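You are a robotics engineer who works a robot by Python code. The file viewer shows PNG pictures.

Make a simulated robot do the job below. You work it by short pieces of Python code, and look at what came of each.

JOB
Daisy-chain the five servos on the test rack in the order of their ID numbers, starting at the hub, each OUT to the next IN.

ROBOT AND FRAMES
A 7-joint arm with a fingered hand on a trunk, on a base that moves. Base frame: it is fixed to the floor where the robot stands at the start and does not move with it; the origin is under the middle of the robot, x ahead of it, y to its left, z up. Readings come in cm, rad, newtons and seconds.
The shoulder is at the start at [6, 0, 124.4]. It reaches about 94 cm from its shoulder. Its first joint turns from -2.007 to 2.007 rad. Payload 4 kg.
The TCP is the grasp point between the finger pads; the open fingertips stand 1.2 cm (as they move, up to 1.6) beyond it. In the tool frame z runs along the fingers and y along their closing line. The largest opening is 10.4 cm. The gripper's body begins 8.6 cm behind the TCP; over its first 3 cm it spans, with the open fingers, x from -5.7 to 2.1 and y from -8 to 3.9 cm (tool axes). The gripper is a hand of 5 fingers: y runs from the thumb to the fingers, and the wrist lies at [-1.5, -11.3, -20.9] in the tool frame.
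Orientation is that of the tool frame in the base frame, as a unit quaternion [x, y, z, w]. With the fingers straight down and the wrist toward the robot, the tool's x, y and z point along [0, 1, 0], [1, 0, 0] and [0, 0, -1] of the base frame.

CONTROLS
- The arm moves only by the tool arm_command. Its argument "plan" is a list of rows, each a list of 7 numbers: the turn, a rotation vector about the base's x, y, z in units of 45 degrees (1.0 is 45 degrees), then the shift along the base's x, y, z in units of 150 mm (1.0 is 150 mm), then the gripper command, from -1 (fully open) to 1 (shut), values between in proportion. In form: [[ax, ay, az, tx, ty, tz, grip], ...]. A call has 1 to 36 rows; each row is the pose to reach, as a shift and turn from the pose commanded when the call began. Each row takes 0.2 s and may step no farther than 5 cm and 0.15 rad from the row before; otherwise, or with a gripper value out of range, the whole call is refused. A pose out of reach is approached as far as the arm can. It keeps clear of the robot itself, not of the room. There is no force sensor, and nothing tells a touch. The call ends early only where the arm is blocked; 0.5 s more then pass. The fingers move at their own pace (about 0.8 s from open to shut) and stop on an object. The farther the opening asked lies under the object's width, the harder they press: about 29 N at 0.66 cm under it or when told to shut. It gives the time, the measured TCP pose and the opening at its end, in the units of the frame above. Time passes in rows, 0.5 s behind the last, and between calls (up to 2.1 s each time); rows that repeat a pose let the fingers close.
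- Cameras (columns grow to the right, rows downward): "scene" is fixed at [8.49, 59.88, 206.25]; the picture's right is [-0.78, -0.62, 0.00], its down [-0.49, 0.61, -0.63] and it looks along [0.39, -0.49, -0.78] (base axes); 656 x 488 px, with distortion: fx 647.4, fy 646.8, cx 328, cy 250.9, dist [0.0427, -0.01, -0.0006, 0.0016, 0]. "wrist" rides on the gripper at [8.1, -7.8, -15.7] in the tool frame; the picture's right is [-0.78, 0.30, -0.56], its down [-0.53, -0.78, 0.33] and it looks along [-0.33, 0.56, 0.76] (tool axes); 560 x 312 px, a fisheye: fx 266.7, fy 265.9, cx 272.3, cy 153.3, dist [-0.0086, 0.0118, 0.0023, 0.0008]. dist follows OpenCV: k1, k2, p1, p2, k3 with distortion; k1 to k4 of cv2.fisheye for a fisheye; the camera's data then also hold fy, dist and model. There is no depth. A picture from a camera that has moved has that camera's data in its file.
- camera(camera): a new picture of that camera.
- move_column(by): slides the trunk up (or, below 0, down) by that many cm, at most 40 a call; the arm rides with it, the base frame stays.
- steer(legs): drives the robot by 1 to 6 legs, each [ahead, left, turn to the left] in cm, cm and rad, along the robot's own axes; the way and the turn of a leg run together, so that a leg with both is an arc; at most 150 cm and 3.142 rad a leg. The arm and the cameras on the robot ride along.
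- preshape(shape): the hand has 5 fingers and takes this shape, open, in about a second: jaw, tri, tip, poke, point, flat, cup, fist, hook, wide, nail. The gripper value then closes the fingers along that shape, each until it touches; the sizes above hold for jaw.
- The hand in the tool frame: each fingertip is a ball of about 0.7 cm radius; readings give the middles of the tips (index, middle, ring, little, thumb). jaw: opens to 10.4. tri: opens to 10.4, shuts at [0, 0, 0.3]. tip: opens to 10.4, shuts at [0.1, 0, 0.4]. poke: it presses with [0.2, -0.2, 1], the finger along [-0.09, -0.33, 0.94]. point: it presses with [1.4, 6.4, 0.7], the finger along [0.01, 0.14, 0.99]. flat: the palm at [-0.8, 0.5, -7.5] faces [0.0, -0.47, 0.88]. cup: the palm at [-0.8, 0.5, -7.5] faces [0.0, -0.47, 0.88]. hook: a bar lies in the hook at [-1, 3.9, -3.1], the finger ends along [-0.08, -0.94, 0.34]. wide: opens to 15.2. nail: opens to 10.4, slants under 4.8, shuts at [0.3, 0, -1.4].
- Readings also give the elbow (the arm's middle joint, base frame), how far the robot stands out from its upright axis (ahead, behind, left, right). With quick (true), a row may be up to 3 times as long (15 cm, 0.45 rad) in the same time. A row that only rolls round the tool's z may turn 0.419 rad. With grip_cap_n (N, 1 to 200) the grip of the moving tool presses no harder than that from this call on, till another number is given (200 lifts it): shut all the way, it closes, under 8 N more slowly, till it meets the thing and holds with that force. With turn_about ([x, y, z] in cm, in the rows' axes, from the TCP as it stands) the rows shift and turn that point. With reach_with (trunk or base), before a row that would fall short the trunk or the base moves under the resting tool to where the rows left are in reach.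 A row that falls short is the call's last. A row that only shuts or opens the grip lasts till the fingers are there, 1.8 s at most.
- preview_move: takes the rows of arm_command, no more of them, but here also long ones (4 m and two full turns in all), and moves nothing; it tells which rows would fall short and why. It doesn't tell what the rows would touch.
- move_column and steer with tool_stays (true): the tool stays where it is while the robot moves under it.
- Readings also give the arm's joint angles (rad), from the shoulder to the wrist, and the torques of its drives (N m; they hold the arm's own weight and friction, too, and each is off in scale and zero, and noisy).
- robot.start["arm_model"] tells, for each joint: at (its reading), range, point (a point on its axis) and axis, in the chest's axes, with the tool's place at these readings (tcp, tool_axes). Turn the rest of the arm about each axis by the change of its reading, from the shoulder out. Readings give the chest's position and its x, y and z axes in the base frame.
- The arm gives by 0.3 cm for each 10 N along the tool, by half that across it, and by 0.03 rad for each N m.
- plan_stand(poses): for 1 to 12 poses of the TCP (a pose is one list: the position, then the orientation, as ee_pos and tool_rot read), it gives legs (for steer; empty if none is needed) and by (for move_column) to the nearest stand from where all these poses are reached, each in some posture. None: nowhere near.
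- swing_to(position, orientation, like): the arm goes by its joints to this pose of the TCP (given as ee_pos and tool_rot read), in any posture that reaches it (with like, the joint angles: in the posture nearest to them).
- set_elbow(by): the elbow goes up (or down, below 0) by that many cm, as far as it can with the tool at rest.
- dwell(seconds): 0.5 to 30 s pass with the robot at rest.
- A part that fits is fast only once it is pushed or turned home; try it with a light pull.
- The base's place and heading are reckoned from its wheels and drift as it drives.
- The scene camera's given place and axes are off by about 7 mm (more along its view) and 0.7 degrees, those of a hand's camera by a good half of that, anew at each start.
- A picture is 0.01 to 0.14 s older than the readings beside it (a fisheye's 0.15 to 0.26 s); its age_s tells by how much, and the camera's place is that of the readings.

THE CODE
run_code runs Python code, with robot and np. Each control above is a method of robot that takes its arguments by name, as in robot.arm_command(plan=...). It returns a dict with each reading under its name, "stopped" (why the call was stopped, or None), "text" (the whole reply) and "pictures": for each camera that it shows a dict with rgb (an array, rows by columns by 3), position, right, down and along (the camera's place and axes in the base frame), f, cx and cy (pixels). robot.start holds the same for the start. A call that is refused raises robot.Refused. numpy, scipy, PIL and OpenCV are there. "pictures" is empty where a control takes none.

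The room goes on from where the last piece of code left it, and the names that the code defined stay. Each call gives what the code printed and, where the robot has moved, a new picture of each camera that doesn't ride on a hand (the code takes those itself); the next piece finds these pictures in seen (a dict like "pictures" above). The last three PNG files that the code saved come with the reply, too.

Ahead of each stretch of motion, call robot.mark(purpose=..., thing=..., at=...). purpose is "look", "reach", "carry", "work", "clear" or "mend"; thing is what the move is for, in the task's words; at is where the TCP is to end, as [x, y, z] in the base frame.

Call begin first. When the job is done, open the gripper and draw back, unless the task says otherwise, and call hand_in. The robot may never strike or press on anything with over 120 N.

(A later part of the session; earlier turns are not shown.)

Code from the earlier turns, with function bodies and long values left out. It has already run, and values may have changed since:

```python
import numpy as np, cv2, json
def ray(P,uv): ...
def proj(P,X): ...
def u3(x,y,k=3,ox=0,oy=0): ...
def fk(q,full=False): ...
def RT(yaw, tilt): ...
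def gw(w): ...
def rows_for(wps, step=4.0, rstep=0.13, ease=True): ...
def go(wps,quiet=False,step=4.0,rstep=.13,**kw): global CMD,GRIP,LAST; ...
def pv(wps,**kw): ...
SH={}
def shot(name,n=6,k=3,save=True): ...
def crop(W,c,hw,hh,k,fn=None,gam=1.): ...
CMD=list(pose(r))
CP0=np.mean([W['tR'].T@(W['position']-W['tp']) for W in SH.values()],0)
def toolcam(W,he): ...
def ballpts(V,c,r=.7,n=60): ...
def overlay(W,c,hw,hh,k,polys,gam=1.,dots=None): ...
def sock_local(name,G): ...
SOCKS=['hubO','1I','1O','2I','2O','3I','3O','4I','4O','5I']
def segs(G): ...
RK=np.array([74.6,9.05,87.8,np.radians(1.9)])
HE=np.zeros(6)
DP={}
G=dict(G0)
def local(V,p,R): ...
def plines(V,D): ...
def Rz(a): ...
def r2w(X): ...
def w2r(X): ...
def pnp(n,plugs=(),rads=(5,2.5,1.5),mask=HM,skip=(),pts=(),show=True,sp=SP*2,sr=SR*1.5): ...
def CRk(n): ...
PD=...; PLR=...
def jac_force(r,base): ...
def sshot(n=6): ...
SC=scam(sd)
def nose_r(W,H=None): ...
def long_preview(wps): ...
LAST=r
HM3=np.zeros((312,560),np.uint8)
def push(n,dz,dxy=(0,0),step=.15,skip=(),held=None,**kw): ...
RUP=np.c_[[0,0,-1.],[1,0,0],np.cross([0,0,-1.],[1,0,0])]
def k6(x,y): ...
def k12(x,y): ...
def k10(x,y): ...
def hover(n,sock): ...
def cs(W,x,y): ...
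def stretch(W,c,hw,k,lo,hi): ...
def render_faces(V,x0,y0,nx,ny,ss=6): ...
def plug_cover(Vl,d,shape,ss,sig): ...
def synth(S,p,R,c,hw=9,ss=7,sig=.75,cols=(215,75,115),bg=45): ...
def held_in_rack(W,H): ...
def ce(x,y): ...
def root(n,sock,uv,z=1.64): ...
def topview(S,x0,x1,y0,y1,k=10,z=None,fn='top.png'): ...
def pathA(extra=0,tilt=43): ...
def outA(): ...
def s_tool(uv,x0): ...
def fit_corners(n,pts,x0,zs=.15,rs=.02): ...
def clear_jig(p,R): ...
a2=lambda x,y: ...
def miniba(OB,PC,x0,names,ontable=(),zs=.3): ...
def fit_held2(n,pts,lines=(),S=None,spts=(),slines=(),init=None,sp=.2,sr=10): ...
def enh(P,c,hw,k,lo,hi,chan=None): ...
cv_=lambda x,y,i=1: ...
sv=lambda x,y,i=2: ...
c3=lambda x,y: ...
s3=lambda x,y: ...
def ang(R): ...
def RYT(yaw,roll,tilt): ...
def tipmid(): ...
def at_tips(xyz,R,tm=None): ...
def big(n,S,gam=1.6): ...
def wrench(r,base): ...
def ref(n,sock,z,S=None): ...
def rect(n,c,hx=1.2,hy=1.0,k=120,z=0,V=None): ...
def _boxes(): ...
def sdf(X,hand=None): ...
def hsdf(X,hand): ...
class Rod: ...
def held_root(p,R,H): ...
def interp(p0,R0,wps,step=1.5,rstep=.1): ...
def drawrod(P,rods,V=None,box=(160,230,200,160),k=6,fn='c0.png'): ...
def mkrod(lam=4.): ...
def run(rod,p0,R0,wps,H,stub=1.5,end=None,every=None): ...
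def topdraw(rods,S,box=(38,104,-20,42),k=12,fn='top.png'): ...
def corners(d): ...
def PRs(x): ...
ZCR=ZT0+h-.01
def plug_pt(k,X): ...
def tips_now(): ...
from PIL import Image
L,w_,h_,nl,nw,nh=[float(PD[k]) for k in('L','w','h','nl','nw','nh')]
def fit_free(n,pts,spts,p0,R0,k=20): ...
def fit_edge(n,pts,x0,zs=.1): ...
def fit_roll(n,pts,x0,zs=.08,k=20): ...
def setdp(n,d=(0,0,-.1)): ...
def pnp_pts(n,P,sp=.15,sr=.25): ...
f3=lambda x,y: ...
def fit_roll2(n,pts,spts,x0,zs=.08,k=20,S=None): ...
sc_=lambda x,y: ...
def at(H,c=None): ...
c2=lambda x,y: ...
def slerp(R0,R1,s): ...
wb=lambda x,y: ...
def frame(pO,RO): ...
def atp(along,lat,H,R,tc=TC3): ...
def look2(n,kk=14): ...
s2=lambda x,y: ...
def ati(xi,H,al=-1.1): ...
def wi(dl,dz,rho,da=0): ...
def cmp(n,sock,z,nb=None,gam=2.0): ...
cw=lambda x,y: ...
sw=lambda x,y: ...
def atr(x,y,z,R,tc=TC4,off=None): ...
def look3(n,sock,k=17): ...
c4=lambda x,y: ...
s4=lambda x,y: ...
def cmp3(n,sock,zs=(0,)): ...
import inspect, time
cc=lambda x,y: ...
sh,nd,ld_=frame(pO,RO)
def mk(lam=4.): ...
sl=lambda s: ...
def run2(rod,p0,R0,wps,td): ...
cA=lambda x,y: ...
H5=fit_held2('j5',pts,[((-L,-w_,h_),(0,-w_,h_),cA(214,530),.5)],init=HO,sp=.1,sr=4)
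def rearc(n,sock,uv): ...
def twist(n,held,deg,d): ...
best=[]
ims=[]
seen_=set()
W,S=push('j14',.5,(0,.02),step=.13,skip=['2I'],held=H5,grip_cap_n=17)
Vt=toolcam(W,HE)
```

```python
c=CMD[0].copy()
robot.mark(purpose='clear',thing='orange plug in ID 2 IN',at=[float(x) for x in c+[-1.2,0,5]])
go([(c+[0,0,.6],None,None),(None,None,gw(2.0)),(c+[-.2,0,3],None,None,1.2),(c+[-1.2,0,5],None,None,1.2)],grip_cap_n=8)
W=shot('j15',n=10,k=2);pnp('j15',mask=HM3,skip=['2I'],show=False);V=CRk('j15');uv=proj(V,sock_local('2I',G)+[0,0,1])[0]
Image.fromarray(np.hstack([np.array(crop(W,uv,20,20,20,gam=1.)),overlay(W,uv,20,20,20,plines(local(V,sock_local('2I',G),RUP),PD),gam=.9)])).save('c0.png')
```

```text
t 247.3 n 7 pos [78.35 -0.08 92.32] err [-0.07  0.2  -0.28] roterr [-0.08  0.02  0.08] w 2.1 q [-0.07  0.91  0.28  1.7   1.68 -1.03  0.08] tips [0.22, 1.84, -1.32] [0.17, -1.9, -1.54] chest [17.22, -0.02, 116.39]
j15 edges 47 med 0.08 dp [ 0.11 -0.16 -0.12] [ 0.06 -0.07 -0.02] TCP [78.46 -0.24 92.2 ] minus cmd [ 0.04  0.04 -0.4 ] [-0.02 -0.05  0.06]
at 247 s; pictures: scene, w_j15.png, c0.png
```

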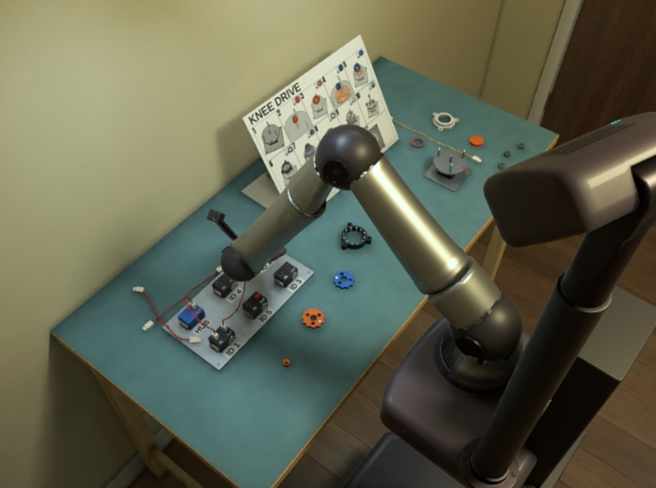

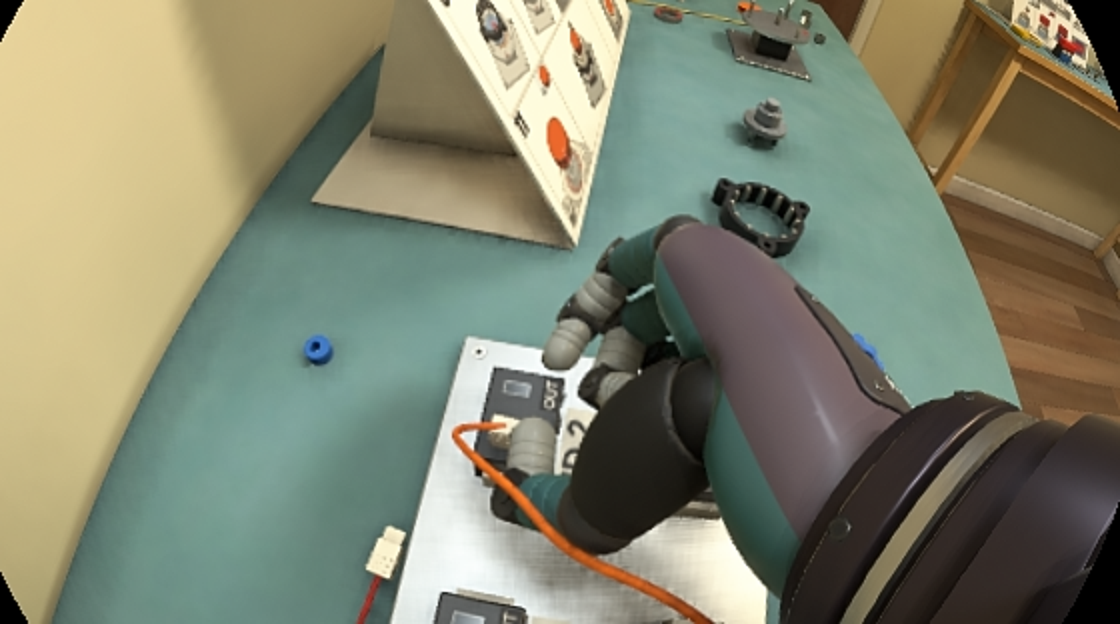

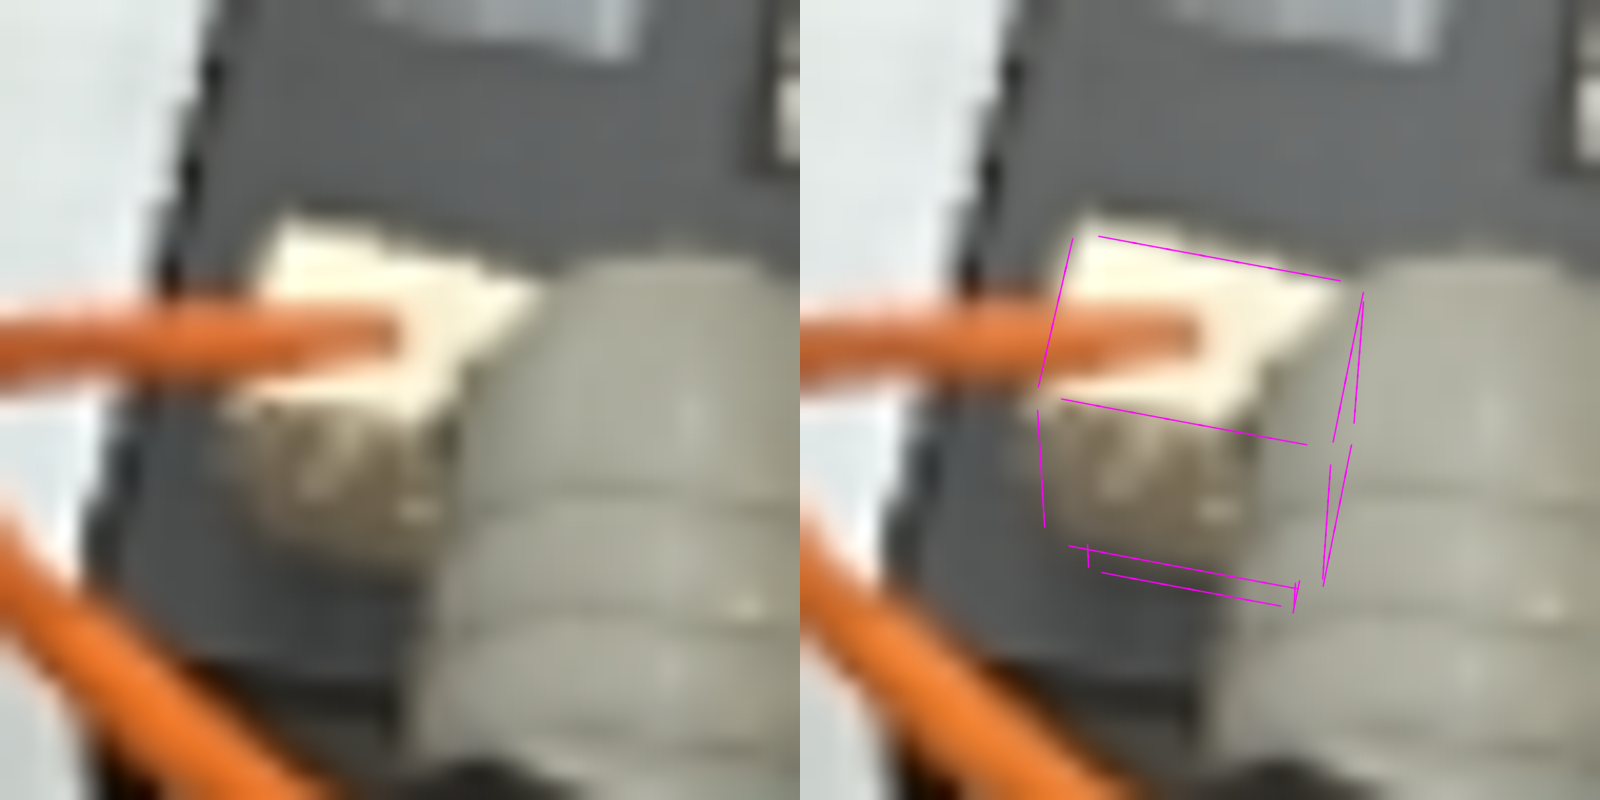

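```python
S=sshot(8);crop(S,(235,295),45,55,9,'c0.png',gam=.8)
V=CRk('j15');a=W['rgb'];m=(a[...,0]-a[...,2])*((a[...,0]>1.6*a[...,1])|0)
for x in range(235,350,10):
    col=(a[222:312,x,0]-a[222:312,x,2]);col=np.clip(col-25,0,None);i=col.argmax();seg=col[max(0,i-7):i+8];y=222+max(0,i-7)+(seg*np.arange(len(seg))).sum()/seg.sum();print(x,round(y,1),'vertical width',round(seg.sum()/seg.max(),1),end=' | ')
    d=ray(V,np.array([x,y]))[0];print([ (t,r2w(V['position']+t*d).round(1).tolist(),proj(SC,V['position']+t*d)[0].round(0).tolist()) for t in(12,15,18)])
print(r2w(V['position']))
```

```text
c0.png origin 190 240 k 9
235 226.8 vertical width 4.8 | [(12, [79.1, 4.5, 98.9], [232.0, 238.0]), (15, [79.5, 3.6, 96.1], [235.0, 243.0]), (18, [79.9, 2.6, 93.3], [238.0, 247.0])]
245 235.5 vertical width 6.0 | [(12, [78.6, 4.8, 98.8], [233.0, 240.0]), (15, [78.9, 3.9, 95.9], [236.0, 246.0]), (18, [79.1, 2.9, 93.1], [240.0, 250.0])]
255 243.9 vertical width 6.5 | [(12, [78.1, 5.0, 98.7], [234.0, 243.0]), (15, [78.2, 4.2, 95.8], [237.0, 248.0]), (18, [78.4, 3.3, 92.9], [241.0, 254.0])]
265 254.9 vertical width 7.0 | [(12, [77.5, 5.4, 98.5], [234.0, 245.0]), (15, [77.5, 4.6, 95.6], [238.0, 252.0]), (18, [77.6, 3.9, 92.7], [242.0, 257.0])]
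275 266.1 vertical width 6.7 | [(12, [77.0, 5.8, 98.4], [235.0, 248.0]), (15, [76.9, 5.1, 95.5], [239.0, 255.0]), (18, [76.8, 4.5, 92.6], [243.0, 261.0])]
285 274.6 vertical width 6.3 | [(12, [76.5, 6.1, 98.4], [235.0, 250.0]), (15, [76.2, 5.5, 95.5], [240.0, 257.0]), (18, [76.0, 4.9, 92.5], [244.0, 264.0])]
295 280.5 vertical width 6.0 | [(12, [76.0, 6.3, 98.4], [236.0, 252.0]), (15, [75.6, 5.7, 95.5], [241.0, 259.0]), (18, [75.3, 5.2, 92.6], [245.0, 267.0])]
305 285.2 vertical width 5.7 | [(12, [75.5, 6.4, 98.5], [237.0, 253.0]), (15, [75.1, 5.9, 95.5], [242.0, 261.0]), (18, [74.6, 5.4, 92.6], [247.0, 269.0])]
315 289.7 vertical width 5.8 | [(12, [75.1, 6.5, 98.5], [239.0, 254.0]), (15, [74.5, 6.1, 95.6], [244.0, 263.0]), (18, [73.9, 5.6, 92.7], [248.0, 271.0])]
325 294.5 vertical width 6.0 | [(12, [74.6, 6.7, 98.6], [240.0, 256.0]), (15, [73.9, 6.3, 95.7], [245.0, 264.0]), (18, [73.2, 5.8, 92.8], [250.0, 273.0])]
335 299.7 vertical width 6.1 | [(12, [74.2, 6.9, 98.7], [240.0, 257.0]), (15, [73.4, 6.5, 95.8], [246.0, 266.0]), (18, [72.6, 6.1, 93.0], [251.0, 275.0])]
345 306.2 vertical width 6.8 | [(12, [73.7, 7.1, 98.8], [241.0, 259.0]), (15, [72.8, 6.8, 96.0], [247.0, 268.0]), (18, [71.9, 6.5, 93.1], [252.0, 277.0])]
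[ 77.4    8.44 110.14]
at 247 s; pictures: c0.png
```

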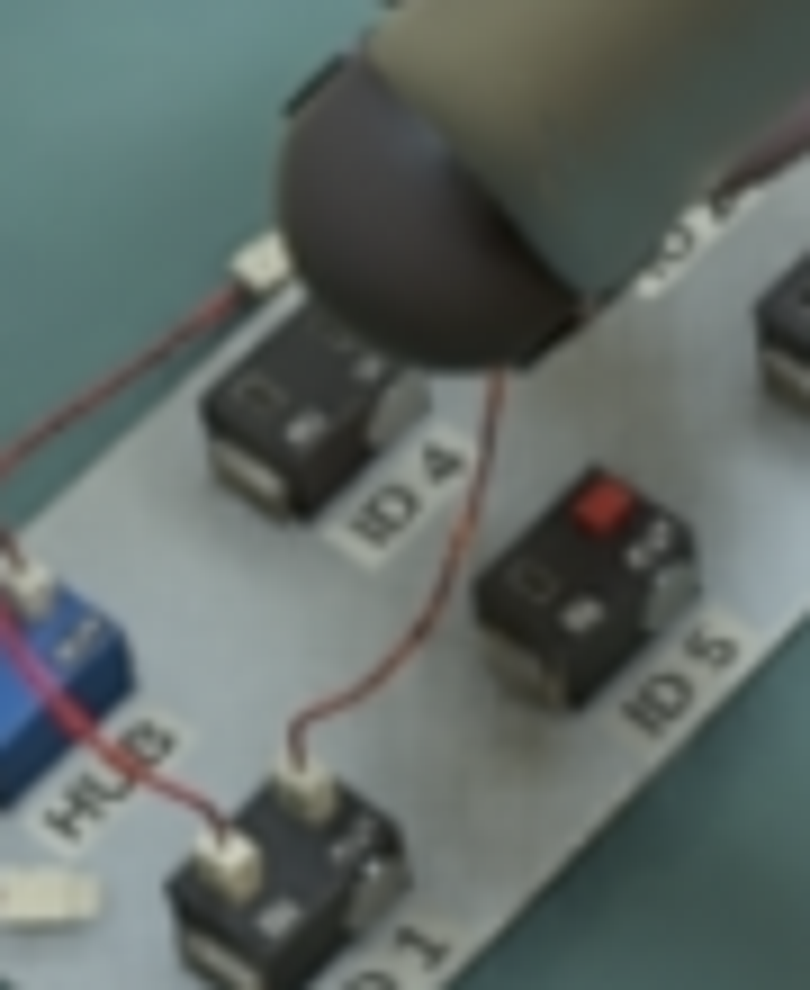

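```python
print({k:(r2w(np.array(v[:3])).round(2),np.degrees(v[3]+RK[3]).round(1)) for k,v in PLR.items()})
S=sshot(14)
ims=[overlay(S,proj(SC,PLR[k][:3])[0],11,11,24,plines(local(SC,np.array(PLR[k][:3]),Rz(PLR[k][3])),PD),gam=1.2) for k in PLR if k in('A1','A2','B2')]
Image.fromarray(np.hstack(ims)).save('c0.png');topview(S,60,108,-20,42,k=16)
```

```text
{'B1': (array([90.92,  7.54, 85.4 ]), np.float64(-73.7)), 'A1': (array([96.47,  0.04, 85.4 ]), np.float64(-88.3)), 'A2': (array([94.11, 22.07, 85.4 ]), np.float64(27.1)), 'B2': (array([84.67, 27.28, 85.4 ]), np.float64(87.4)), 'C1': (array([75.97, 35.46, 85.4 ]), np.float64(49.7)), 'C2': (array([55.15, 28.54, 85.4 ]), np.float64(-161.9)), 'O1': (array([59.11, 18.09, 85.43]), np.float64(-125.4)), 'O2': (array([ 50.12, -60.17,  85.29]), np.float64(-93.0))}
at 247 s; pictures: c0.png, top.png
```

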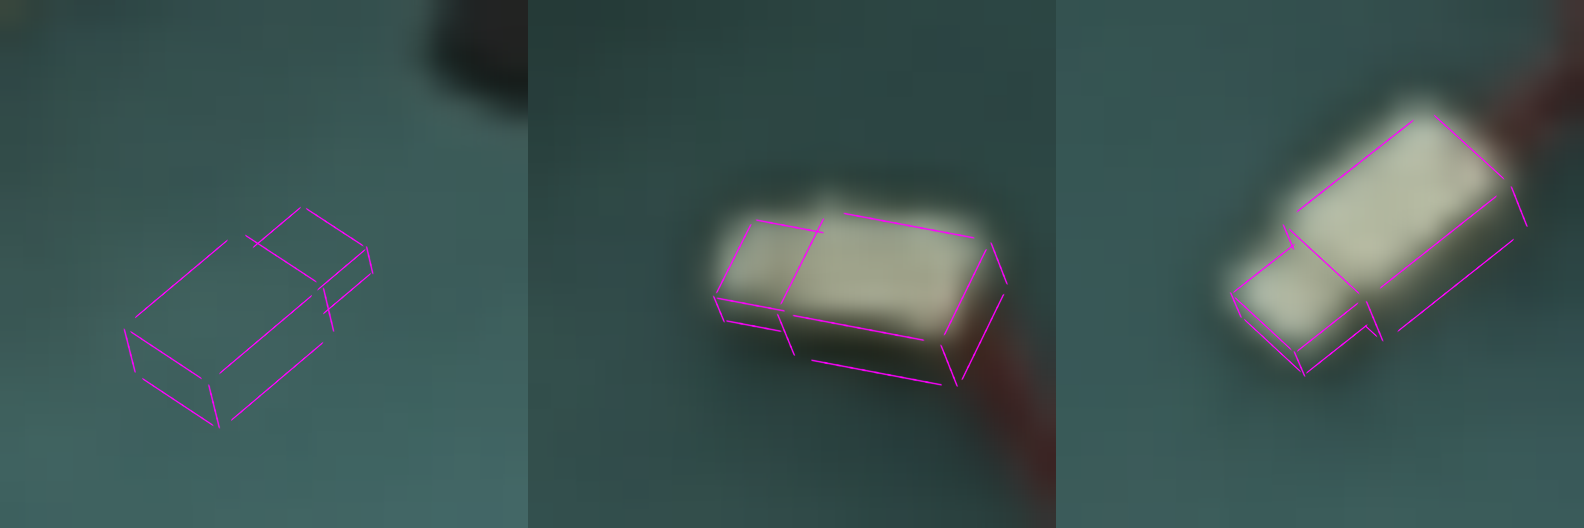

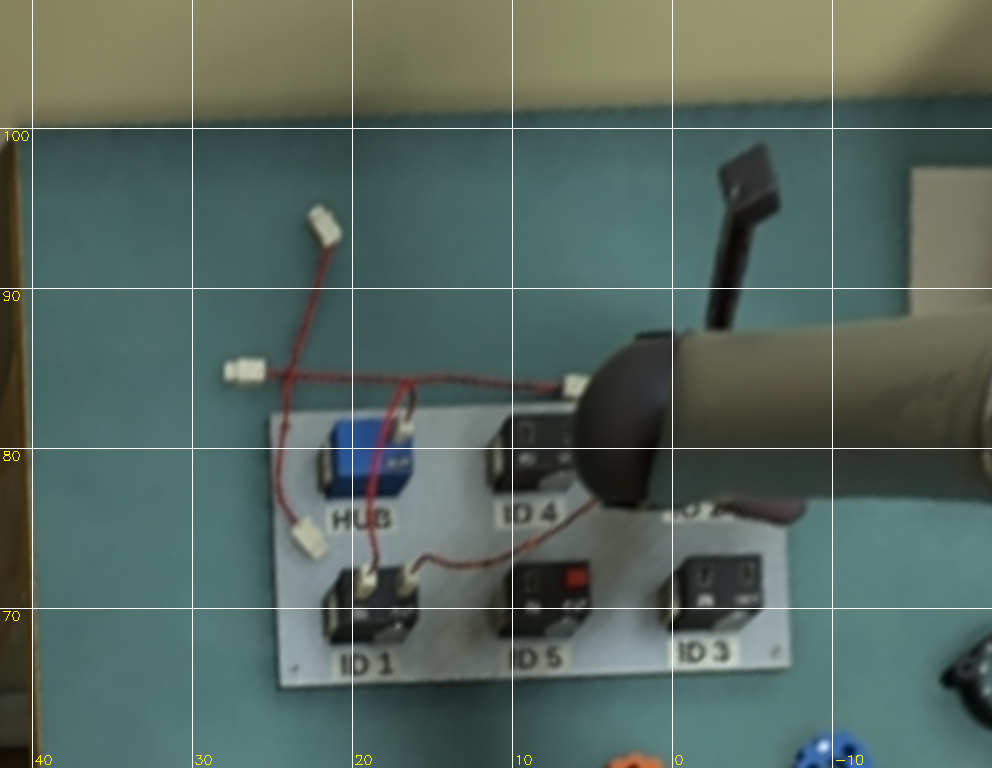

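```python
def flatframe(k):
    global sh,nd,ld_
    sh,nd,ld_=frame(np.array(PLR[k][:3]),Rz(PLR[k][3]));return np.degrees(PLR[k][3]+RK[3])
psi=flatframe('A2');R=RT(psi+90,43);ph=atp(-1.15,0,3.4,R);c=CMD[0].copy()
wps=[((77.6,-5,93),None,None,2.5),((80,-5,101),RT(-72,-25),gw(2.1)),((84,3,105),RT(0,0),None),((90,14,101),RT(70,24),None),(ph+[-.3,-.5,3.5],RT(psi+84,41),None),(ph,R,None,1.8)]
pv(wps,rstep=.145)
for yw in(177,-183):
    psiB=flatframe('B2');RB=RT(yw,44);print(yw);pb=atp(-1.15,0,.8,RB)
    if yw>0: long_preview([((84,3,105),RT(0,0)),((86,20,100),RT(100,25)),(pb,RB)])
    else: long_preview([((84,10,105),RT(-120,10)),(pb,RB)])
psi=flatframe('A2')
```

```text
32 would fall short: row 21, 22, 23, 24, 25, 26, 27 (row 21: joint 7 at its end (1 is at the shoulder); short by 1.2 cm and 0.122 rad; another posture of the arm reaches the last pose; with reach_with the robot looks for a place from which the rows are in reach)
fingertips at the last pose, as now bent (base frame): [[92.3, 23.3, 88.5], [91.9, 20.7, 91.6], [92.6, 20.7, 93.4], [93.1, 20.7, 94.6], [93.8, 20.1, 88.6]]
177
would fall short: row 3 (row 3: joint 4 at its end (1 is at the shoulder); short by 3.8 cm and 0.349 rad; no clear posture reaches the last pose from here; it does with the base 10.0 cm ahead and 0.0 to the left and the trunk moved by -15.0; it does with the tool turned by [-0.017, -0.384, -0.367] rad about the base axes; with reach_with the robot looks for a place from which the rows are in reach)

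-183
would fall short: row 1, 2 (row 1: joint 6 at its end (1 is at the shoulder); short by 1.8 cm and 0.087 rad; no clear posture reaches the last pose from here; it does with the base 10.0 cm ahead and 0.0 to the left and the trunk moved by -15.0; it does with the tool turned by [-0.017, -0.384, -0.367] rad about the base axes; with reach_with the robot looks for a place from which the rows are in reach)
at 247 s; pictures: scene
```

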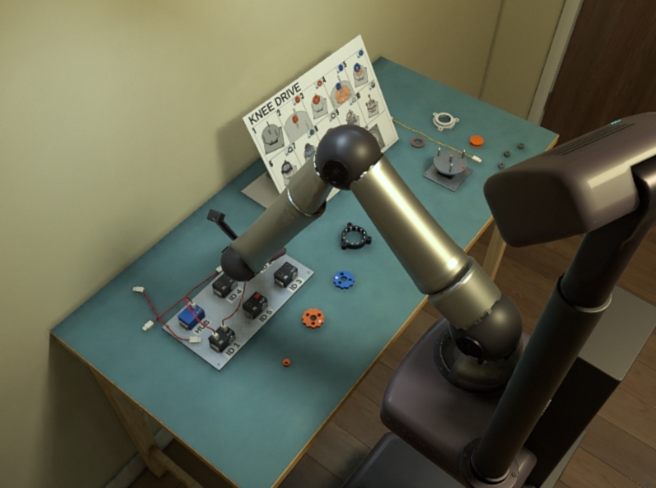

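```python
am=robot.start['arm_model'];print([j['range'] for j in (am['joints'] if isinstance(am,dict) and 'joints' in am else am)] if True else am)
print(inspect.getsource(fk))
for w3,w4 in [((0,15),(60,40)),((-10,10),(50,43)),((0,-20),(70,0))]:
    wps=[((77.6,-5,93),None,None,2.5),((80,-5,101),RT(-72,-25),gw(2.1)),((84,3,105),RT(*w3),None),((90,14,101),RT(*w4),None),(ph+[-.3,-.5,3.5],RT(psi+84,43),None),(ph,R,None,1.8)]
    rows=rows_for(wps,rstep=.145)[0];print(w3,w4,len(rows),robot.preview_move(plan=rows[:36])['text'].split('fingertips')[0])
```

```text
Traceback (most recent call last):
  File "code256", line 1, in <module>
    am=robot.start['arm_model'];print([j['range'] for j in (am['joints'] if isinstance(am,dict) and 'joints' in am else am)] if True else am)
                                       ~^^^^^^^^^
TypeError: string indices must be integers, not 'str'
at 247 s; pictures: none, as the robot has not moved
```

```python
print(am);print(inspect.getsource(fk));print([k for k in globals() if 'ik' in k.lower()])
for w3,w4 in [((0,15),(60,40)),((-10,10),(50,43)),((0,-20),(70,0))]:
    wps=[((77.6,-5,93),None,None,2.5),((80,-5,101),RT(-72,-25),gw(2.1)),((84,3,105),RT(*w3),None),((90,14,101),RT(*w4),None),(ph+[-.3,-.5,3.5],RT(psi+84,43),None),(ph,R,None,1.8)]
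    rows=rows_for(wps,rstep=.145)[0];print(w3,w4,len(rows),robot.preview_move(plan=rows[:36])['text'].split('fingertips')[0])
```

```text
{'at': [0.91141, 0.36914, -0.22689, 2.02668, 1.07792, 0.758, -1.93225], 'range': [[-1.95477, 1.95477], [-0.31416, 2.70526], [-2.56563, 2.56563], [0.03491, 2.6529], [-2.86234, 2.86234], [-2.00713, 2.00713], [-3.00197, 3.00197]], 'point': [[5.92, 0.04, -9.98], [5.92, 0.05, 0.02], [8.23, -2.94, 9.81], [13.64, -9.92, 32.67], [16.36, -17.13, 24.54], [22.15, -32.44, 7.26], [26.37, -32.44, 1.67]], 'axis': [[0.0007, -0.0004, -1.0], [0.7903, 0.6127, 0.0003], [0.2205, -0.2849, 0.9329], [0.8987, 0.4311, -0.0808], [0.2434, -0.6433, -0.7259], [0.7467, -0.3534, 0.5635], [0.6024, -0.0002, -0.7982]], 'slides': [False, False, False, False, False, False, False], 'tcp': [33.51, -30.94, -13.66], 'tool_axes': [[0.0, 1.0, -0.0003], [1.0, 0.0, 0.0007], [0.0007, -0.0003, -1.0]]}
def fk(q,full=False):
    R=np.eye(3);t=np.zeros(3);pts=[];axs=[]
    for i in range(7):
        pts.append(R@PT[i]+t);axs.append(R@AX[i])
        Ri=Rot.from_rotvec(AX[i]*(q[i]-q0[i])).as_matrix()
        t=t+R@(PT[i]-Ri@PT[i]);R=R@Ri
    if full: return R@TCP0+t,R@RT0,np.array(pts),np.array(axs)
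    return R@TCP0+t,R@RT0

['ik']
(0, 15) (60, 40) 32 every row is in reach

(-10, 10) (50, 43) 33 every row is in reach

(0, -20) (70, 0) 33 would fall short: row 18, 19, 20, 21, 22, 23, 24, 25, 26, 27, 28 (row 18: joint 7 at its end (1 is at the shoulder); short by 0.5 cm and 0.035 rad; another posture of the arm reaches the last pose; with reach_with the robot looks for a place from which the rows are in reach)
at 247 s; pictures: scene
```

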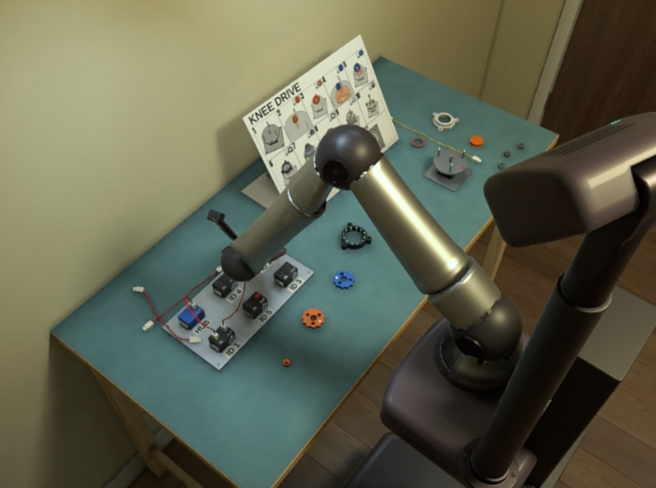

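```python
robot.mark(purpose='clear',thing='orange cord',at=[77.8,-5.5,94])
go([((77.8,-5.5,93.2),None,gw(2.1),2.)])
W=shot('j16',k=2);S=sshot();crop(S,(235,295),45,55,9,'c0.png',gam=.8)
```

```text
t 248.5 n 3 pos [77.65 -5.61 93.07] err [-0.15 -0.11 -0.13] roterr [-0.08  0.02  0.08] w 2.1 q [ 0.01  0.85  0.24  1.76  1.62 -0.94  0.08] tips [0.22, 1.84, -1.32] [0.17, -1.9, -1.54] chest [17.22, -0.04, 116.39]
c0.png origin 190 240 k 9
at 249 s; pictures: scene, w_j16.png, c0.png
```

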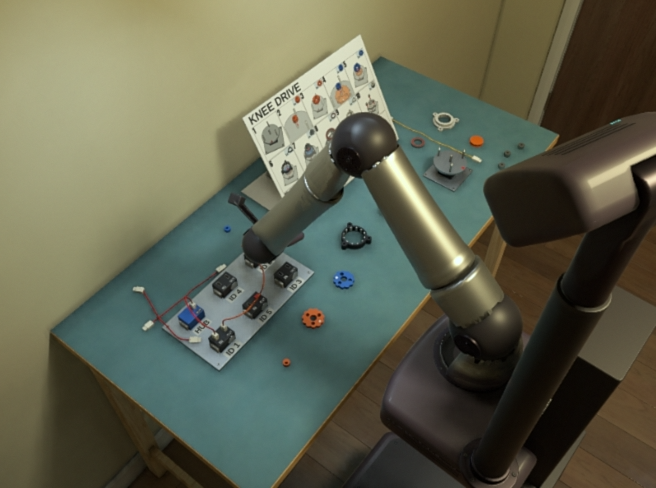

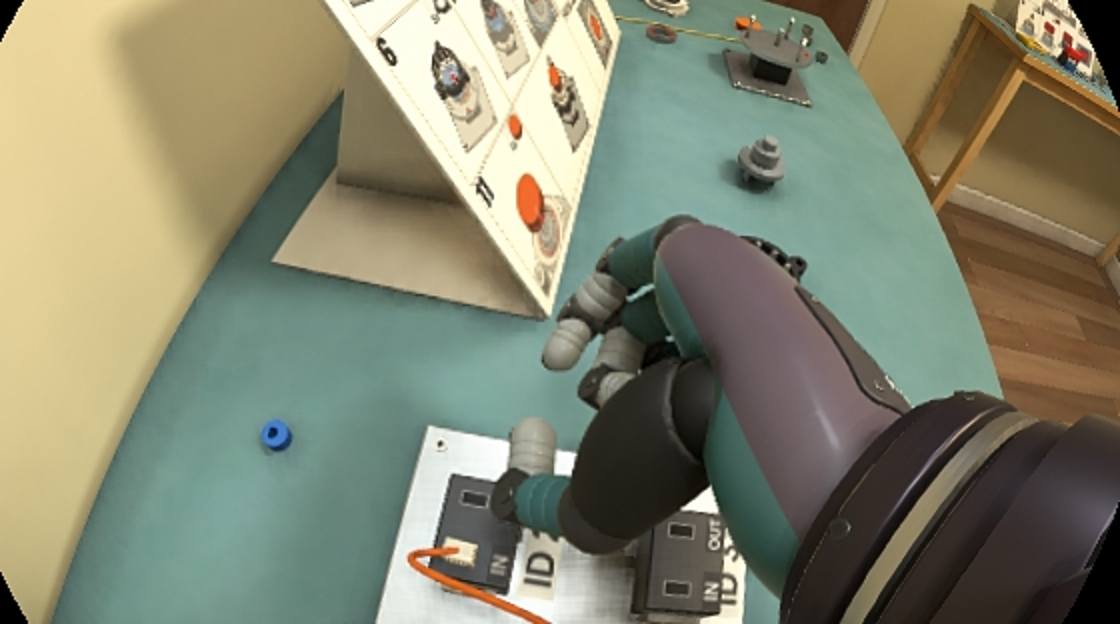

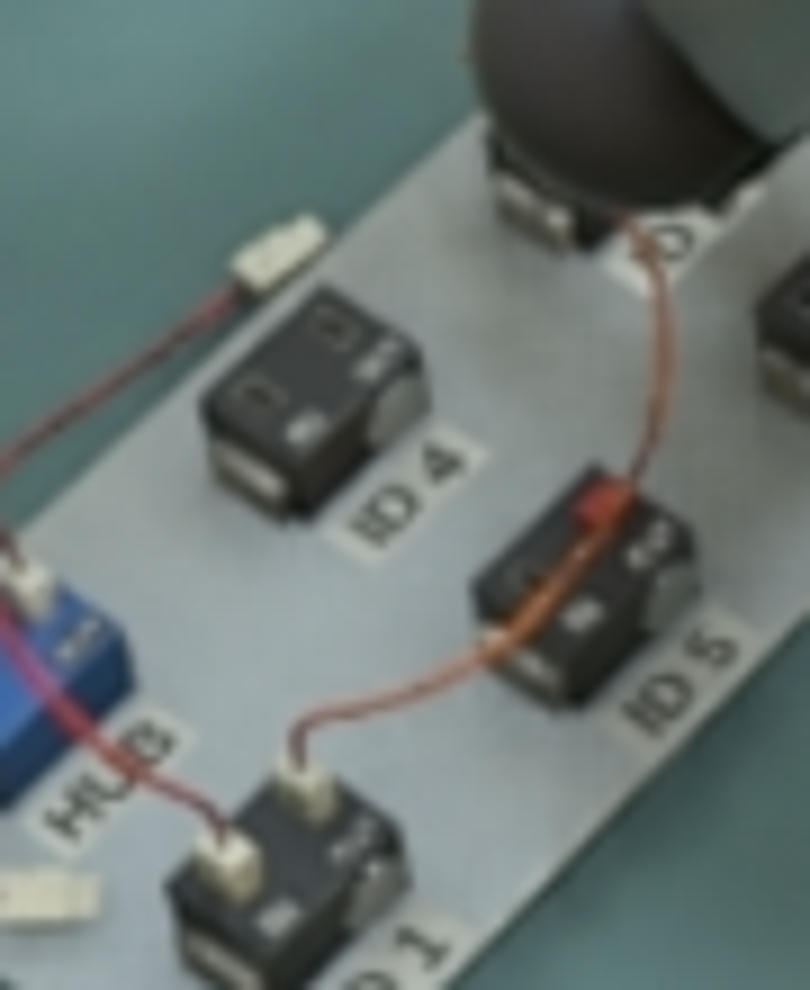

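```python
W=shot('j16',n=10,save=False);pnp('j16',mask=HM3,skip=['2I'],show=False);V=CRk('j16')
ims=[overlay(W,proj(V,sock_local(s,G)+[0,0,s=='2I'])[0],14,14,14,plines(local(V,sock_local(s,G),RUP),PD) if s=='2I' else [proj(V,[a,b]) for a,b,t,_,_ in segs(G) if t==s],gam=.8) for s in['2I','2O','3I','3O']]
Image.fromarray(np.hstack(ims)).save('c0.png')
robot.mark(purpose='reach',thing='red lead A, first plug',at=[float(x) for x in ph])
wps=[((80,-4,101),RT(-72,-22),None),((84,3,105),RT(0,15),None),((90,14,101),RT(60,40),None),(ph+[-.3,-.5,3.5],RT(psi+84,43),None),(ph,R,None,1.8)]
rows=rows_for(wps,rstep=.145)[0];t=robot.preview_move(plan=rows)['text'];print(len(rows),t[:200])
if t.startswith('every'):
    go(wps,rstep=.145);W=shot('k0',k=2);S=sshot()
```

```text
j16 edges 70 med 0.16 dp [ 0.17  0.12 -0.05] [ 0.05 -0.14 -0.03] TCP [77.82 -5.49 93.02] minus cmd [ 0.02  0.01 -0.18] [-0.03 -0.12  0.06]
31 every row is in reach
fingertips at the last pose, as now bent (base frame): [[92.3, 23.3, 88.5], [91.9, 20.7, 91.6], [92.6, 20.7, 93.4], [93.1, 20.7, 94.6], [93.8, 20.1, 88.6]]
t 255.4 n 31 pos [94.01 22.07 87.63] err [-0.14 -0.08 -0.15] roterr [-0.12  0.18 -0.38] w 2.09 q [ 0.05  1.43  0.42  0.71  0.67  0.87 -2.75] tips [0.22, 1.84, -1.32] [0.17, -1.9, -1.54] chest [17.19, -0.02, 116.43]
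at 255 s; pictures: scene, c0.png, w_k0.png
```

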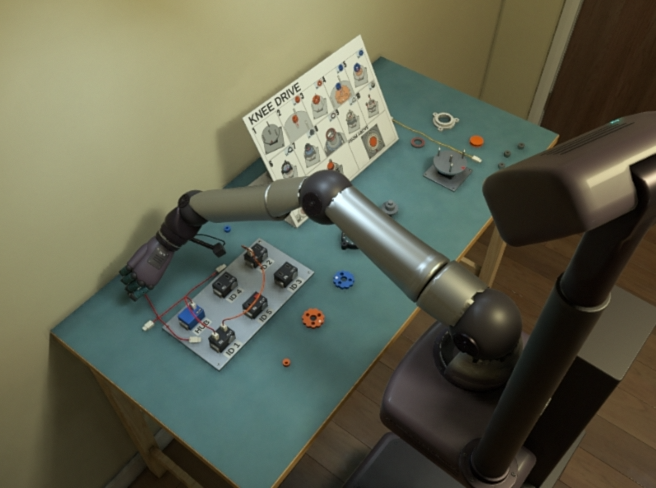

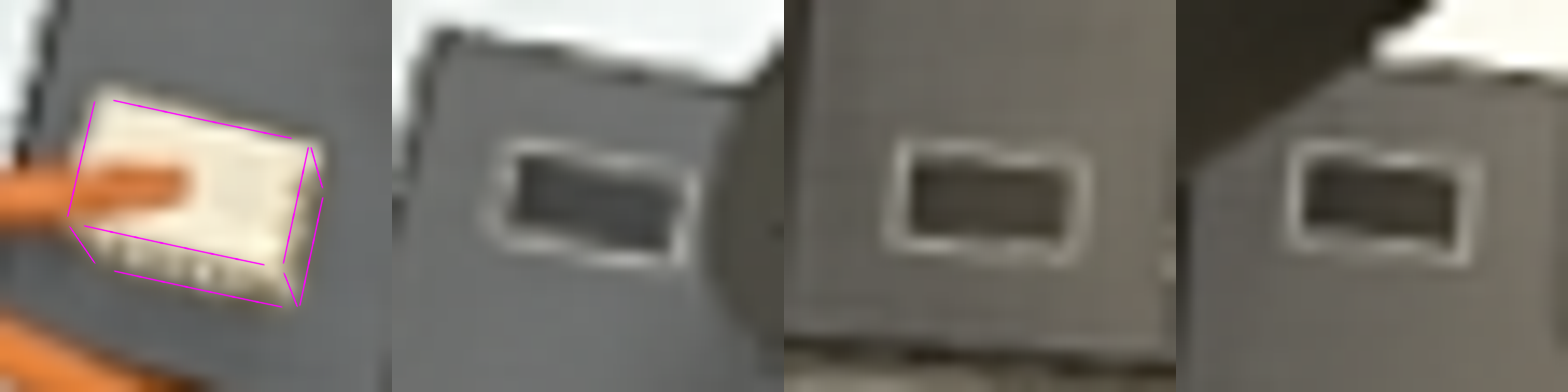

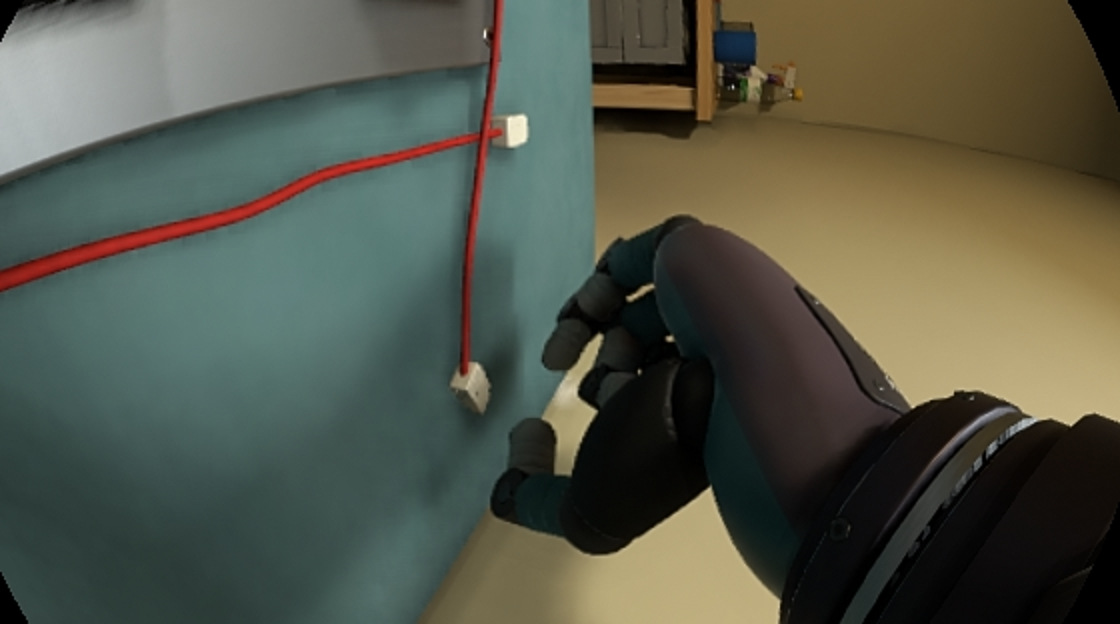

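```python
W=shot('k0',n=10,save=False);pnp('k0',['B2'],mask=HM3,skip=SOCKS,show=True,rads=(3,1.5));V=local(CRk('k0'),PLR['A2'][:3],Rz(PLR['A2'][3]))
Image.fromarray(np.hstack([np.array(crop(W,(236,194),20,20,20,gam=.7)),overlay(W,(236,194),20,20,20,plines(V,PD),gam=.7)])).save('c0.png')
```

```text
k0 edges 19 med 0.17 dp [ 0.02 -0.13  0.09] [-0.03 -0.    0.1 ] TCP [94.03 21.94 87.72] minus cmd [-0.12 -0.21 -0.06] [-0.15  0.18 -0.28]
at 255 s; pictures: d.png, c0.png
```

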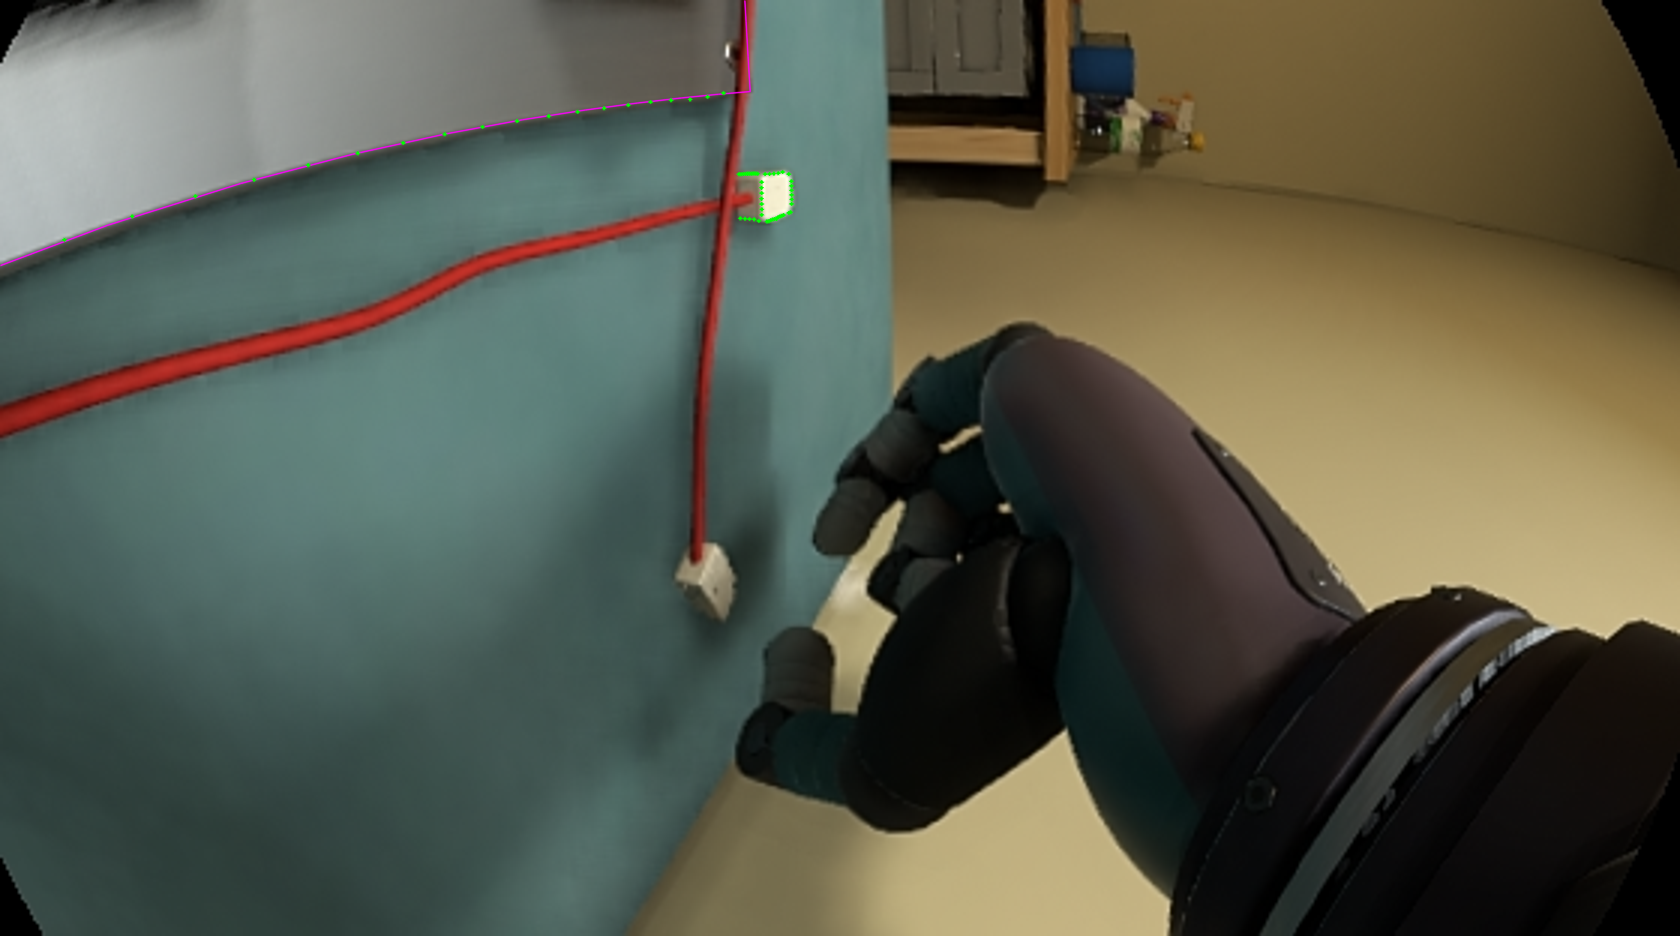

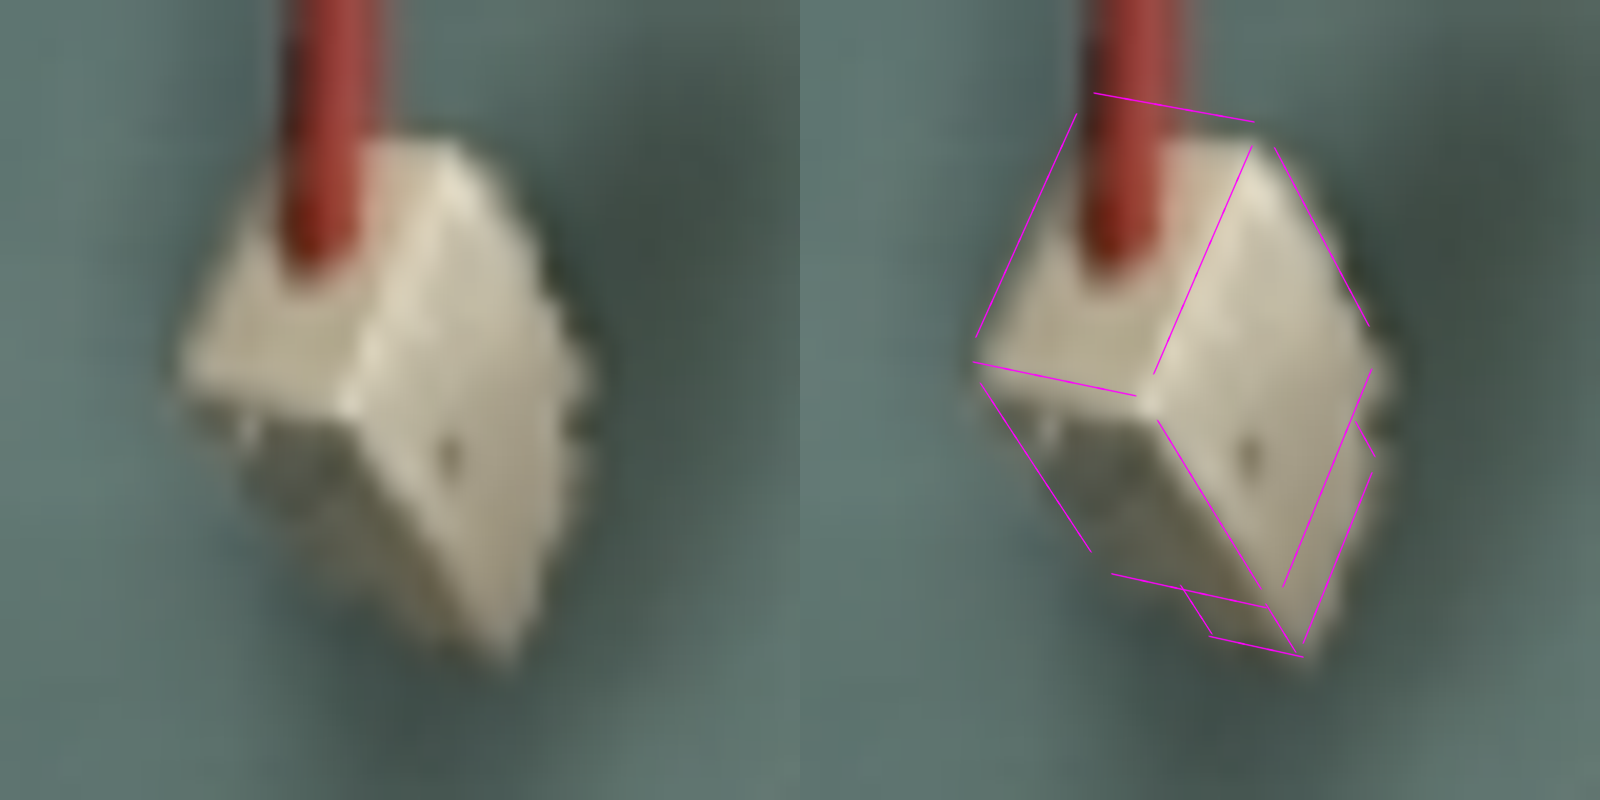

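```python
cA=lambda x,y:u3(x,y,20,216,174)
nw,nh=PD['nw'],PD['nh']
pts=[((-L,w_,h_),cA(462,135)),((-L,-w_,h_),cA(345,420)),((-L,-w_,-h_),cA(170,380)),((0,w_,h_),cA(592,370)),((nl,-nw,nh),cA(512,665)),((nl,nw,nh),cA(590,460))]
pO,RO=fit_roll2('k0',pts,[],[*PLR['A2'][:2],PLR['A2'][3],ZCR,0,0],zs=.04)
sh,nd,ld_=frame(pO,RO);psi=np.degrees(np.arctan2(nd[1],nd[0]));R=RT(psi+90+.3,43)
OFF3=W['vp']-W['cmd'][0];print(OFF3,'camera at',atp(-1.1,0,.75,R)+OFF3+R@CP0)
TQ=np.array(LAST['joint torques'])
go([(atp(-1.1,0,1.4,R),R,None,1.),(atp(-1.1,0,.6,R),R,None,.27)],grip_cap_n=6);print('F',jac_force(LAST,TQ))
W=shot('k1',n=8,save=False);pnp('k1',['B2'],mask=HM3,skip=SOCKS,show=False,rads=(3,1.5));V=local(CRk('k1'),pO,RO);Vt=toolcam(W,HE)
Image.fromarray(np.hstack([np.array(crop(W,(268,194),30,34,13,gam=.6)),overlay(W,(268,194),30,34,13,plines(V,PD)+[ballpts(Vt,W['tips'][i]) for i in(0,4)],gam=.6)])).save('c0.png')
t=w2r(W['vp']+W['tips'][[0,4]]@W['vR'].T);print((t-pO)@RO)
```

```text
res [ 0.  -0.2  0.2  0.6 -0.  -0.2 -0.1  0.  -0.1 -1.2 -0.1 -0.   0.1  0.8] world [94.16 22.09 85.44] psi 28.236236071530946 pitch roll [-0.82  0.62]
tips in plug [-1.16  1.83  3.09 -1.36 -1.9   3.34] | along, lateral, height [-1.2   1.8   3.47 -1.41 -1.93  3.67]
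[-0.12 -0.21 -0.06] camera at [83.34  7.43 90.86]
t 257.0 n 6 pos [94.36 22.49 84.88] err [0.04 0.08 0.02] roterr [ 0.22 -0.17 -0.21] w 2.15 q [ 0.03  1.52  0.42  0.6   0.65  0.92 -2.77] tips [0.22, 1.84, -1.32] [0.17, -1.9, -1.54] chest [17.14, -0.03, 116.44]
F [-2.11 -0.41  3.6 ]
k1 edges 0 med 0.15 dp [ 0.04 -0.05  0.  ] [ 0.   -0.    0.02] TCP [94.4  22.44 84.88] minus cmd [0.08 0.03 0.02] [ 0.22 -0.18 -0.2 ]
[[-0.69  2.04  0.25]
 [-0.79 -1.7   0.47]]
at 257 s; pictures: scene, c1.png, c0.png
```

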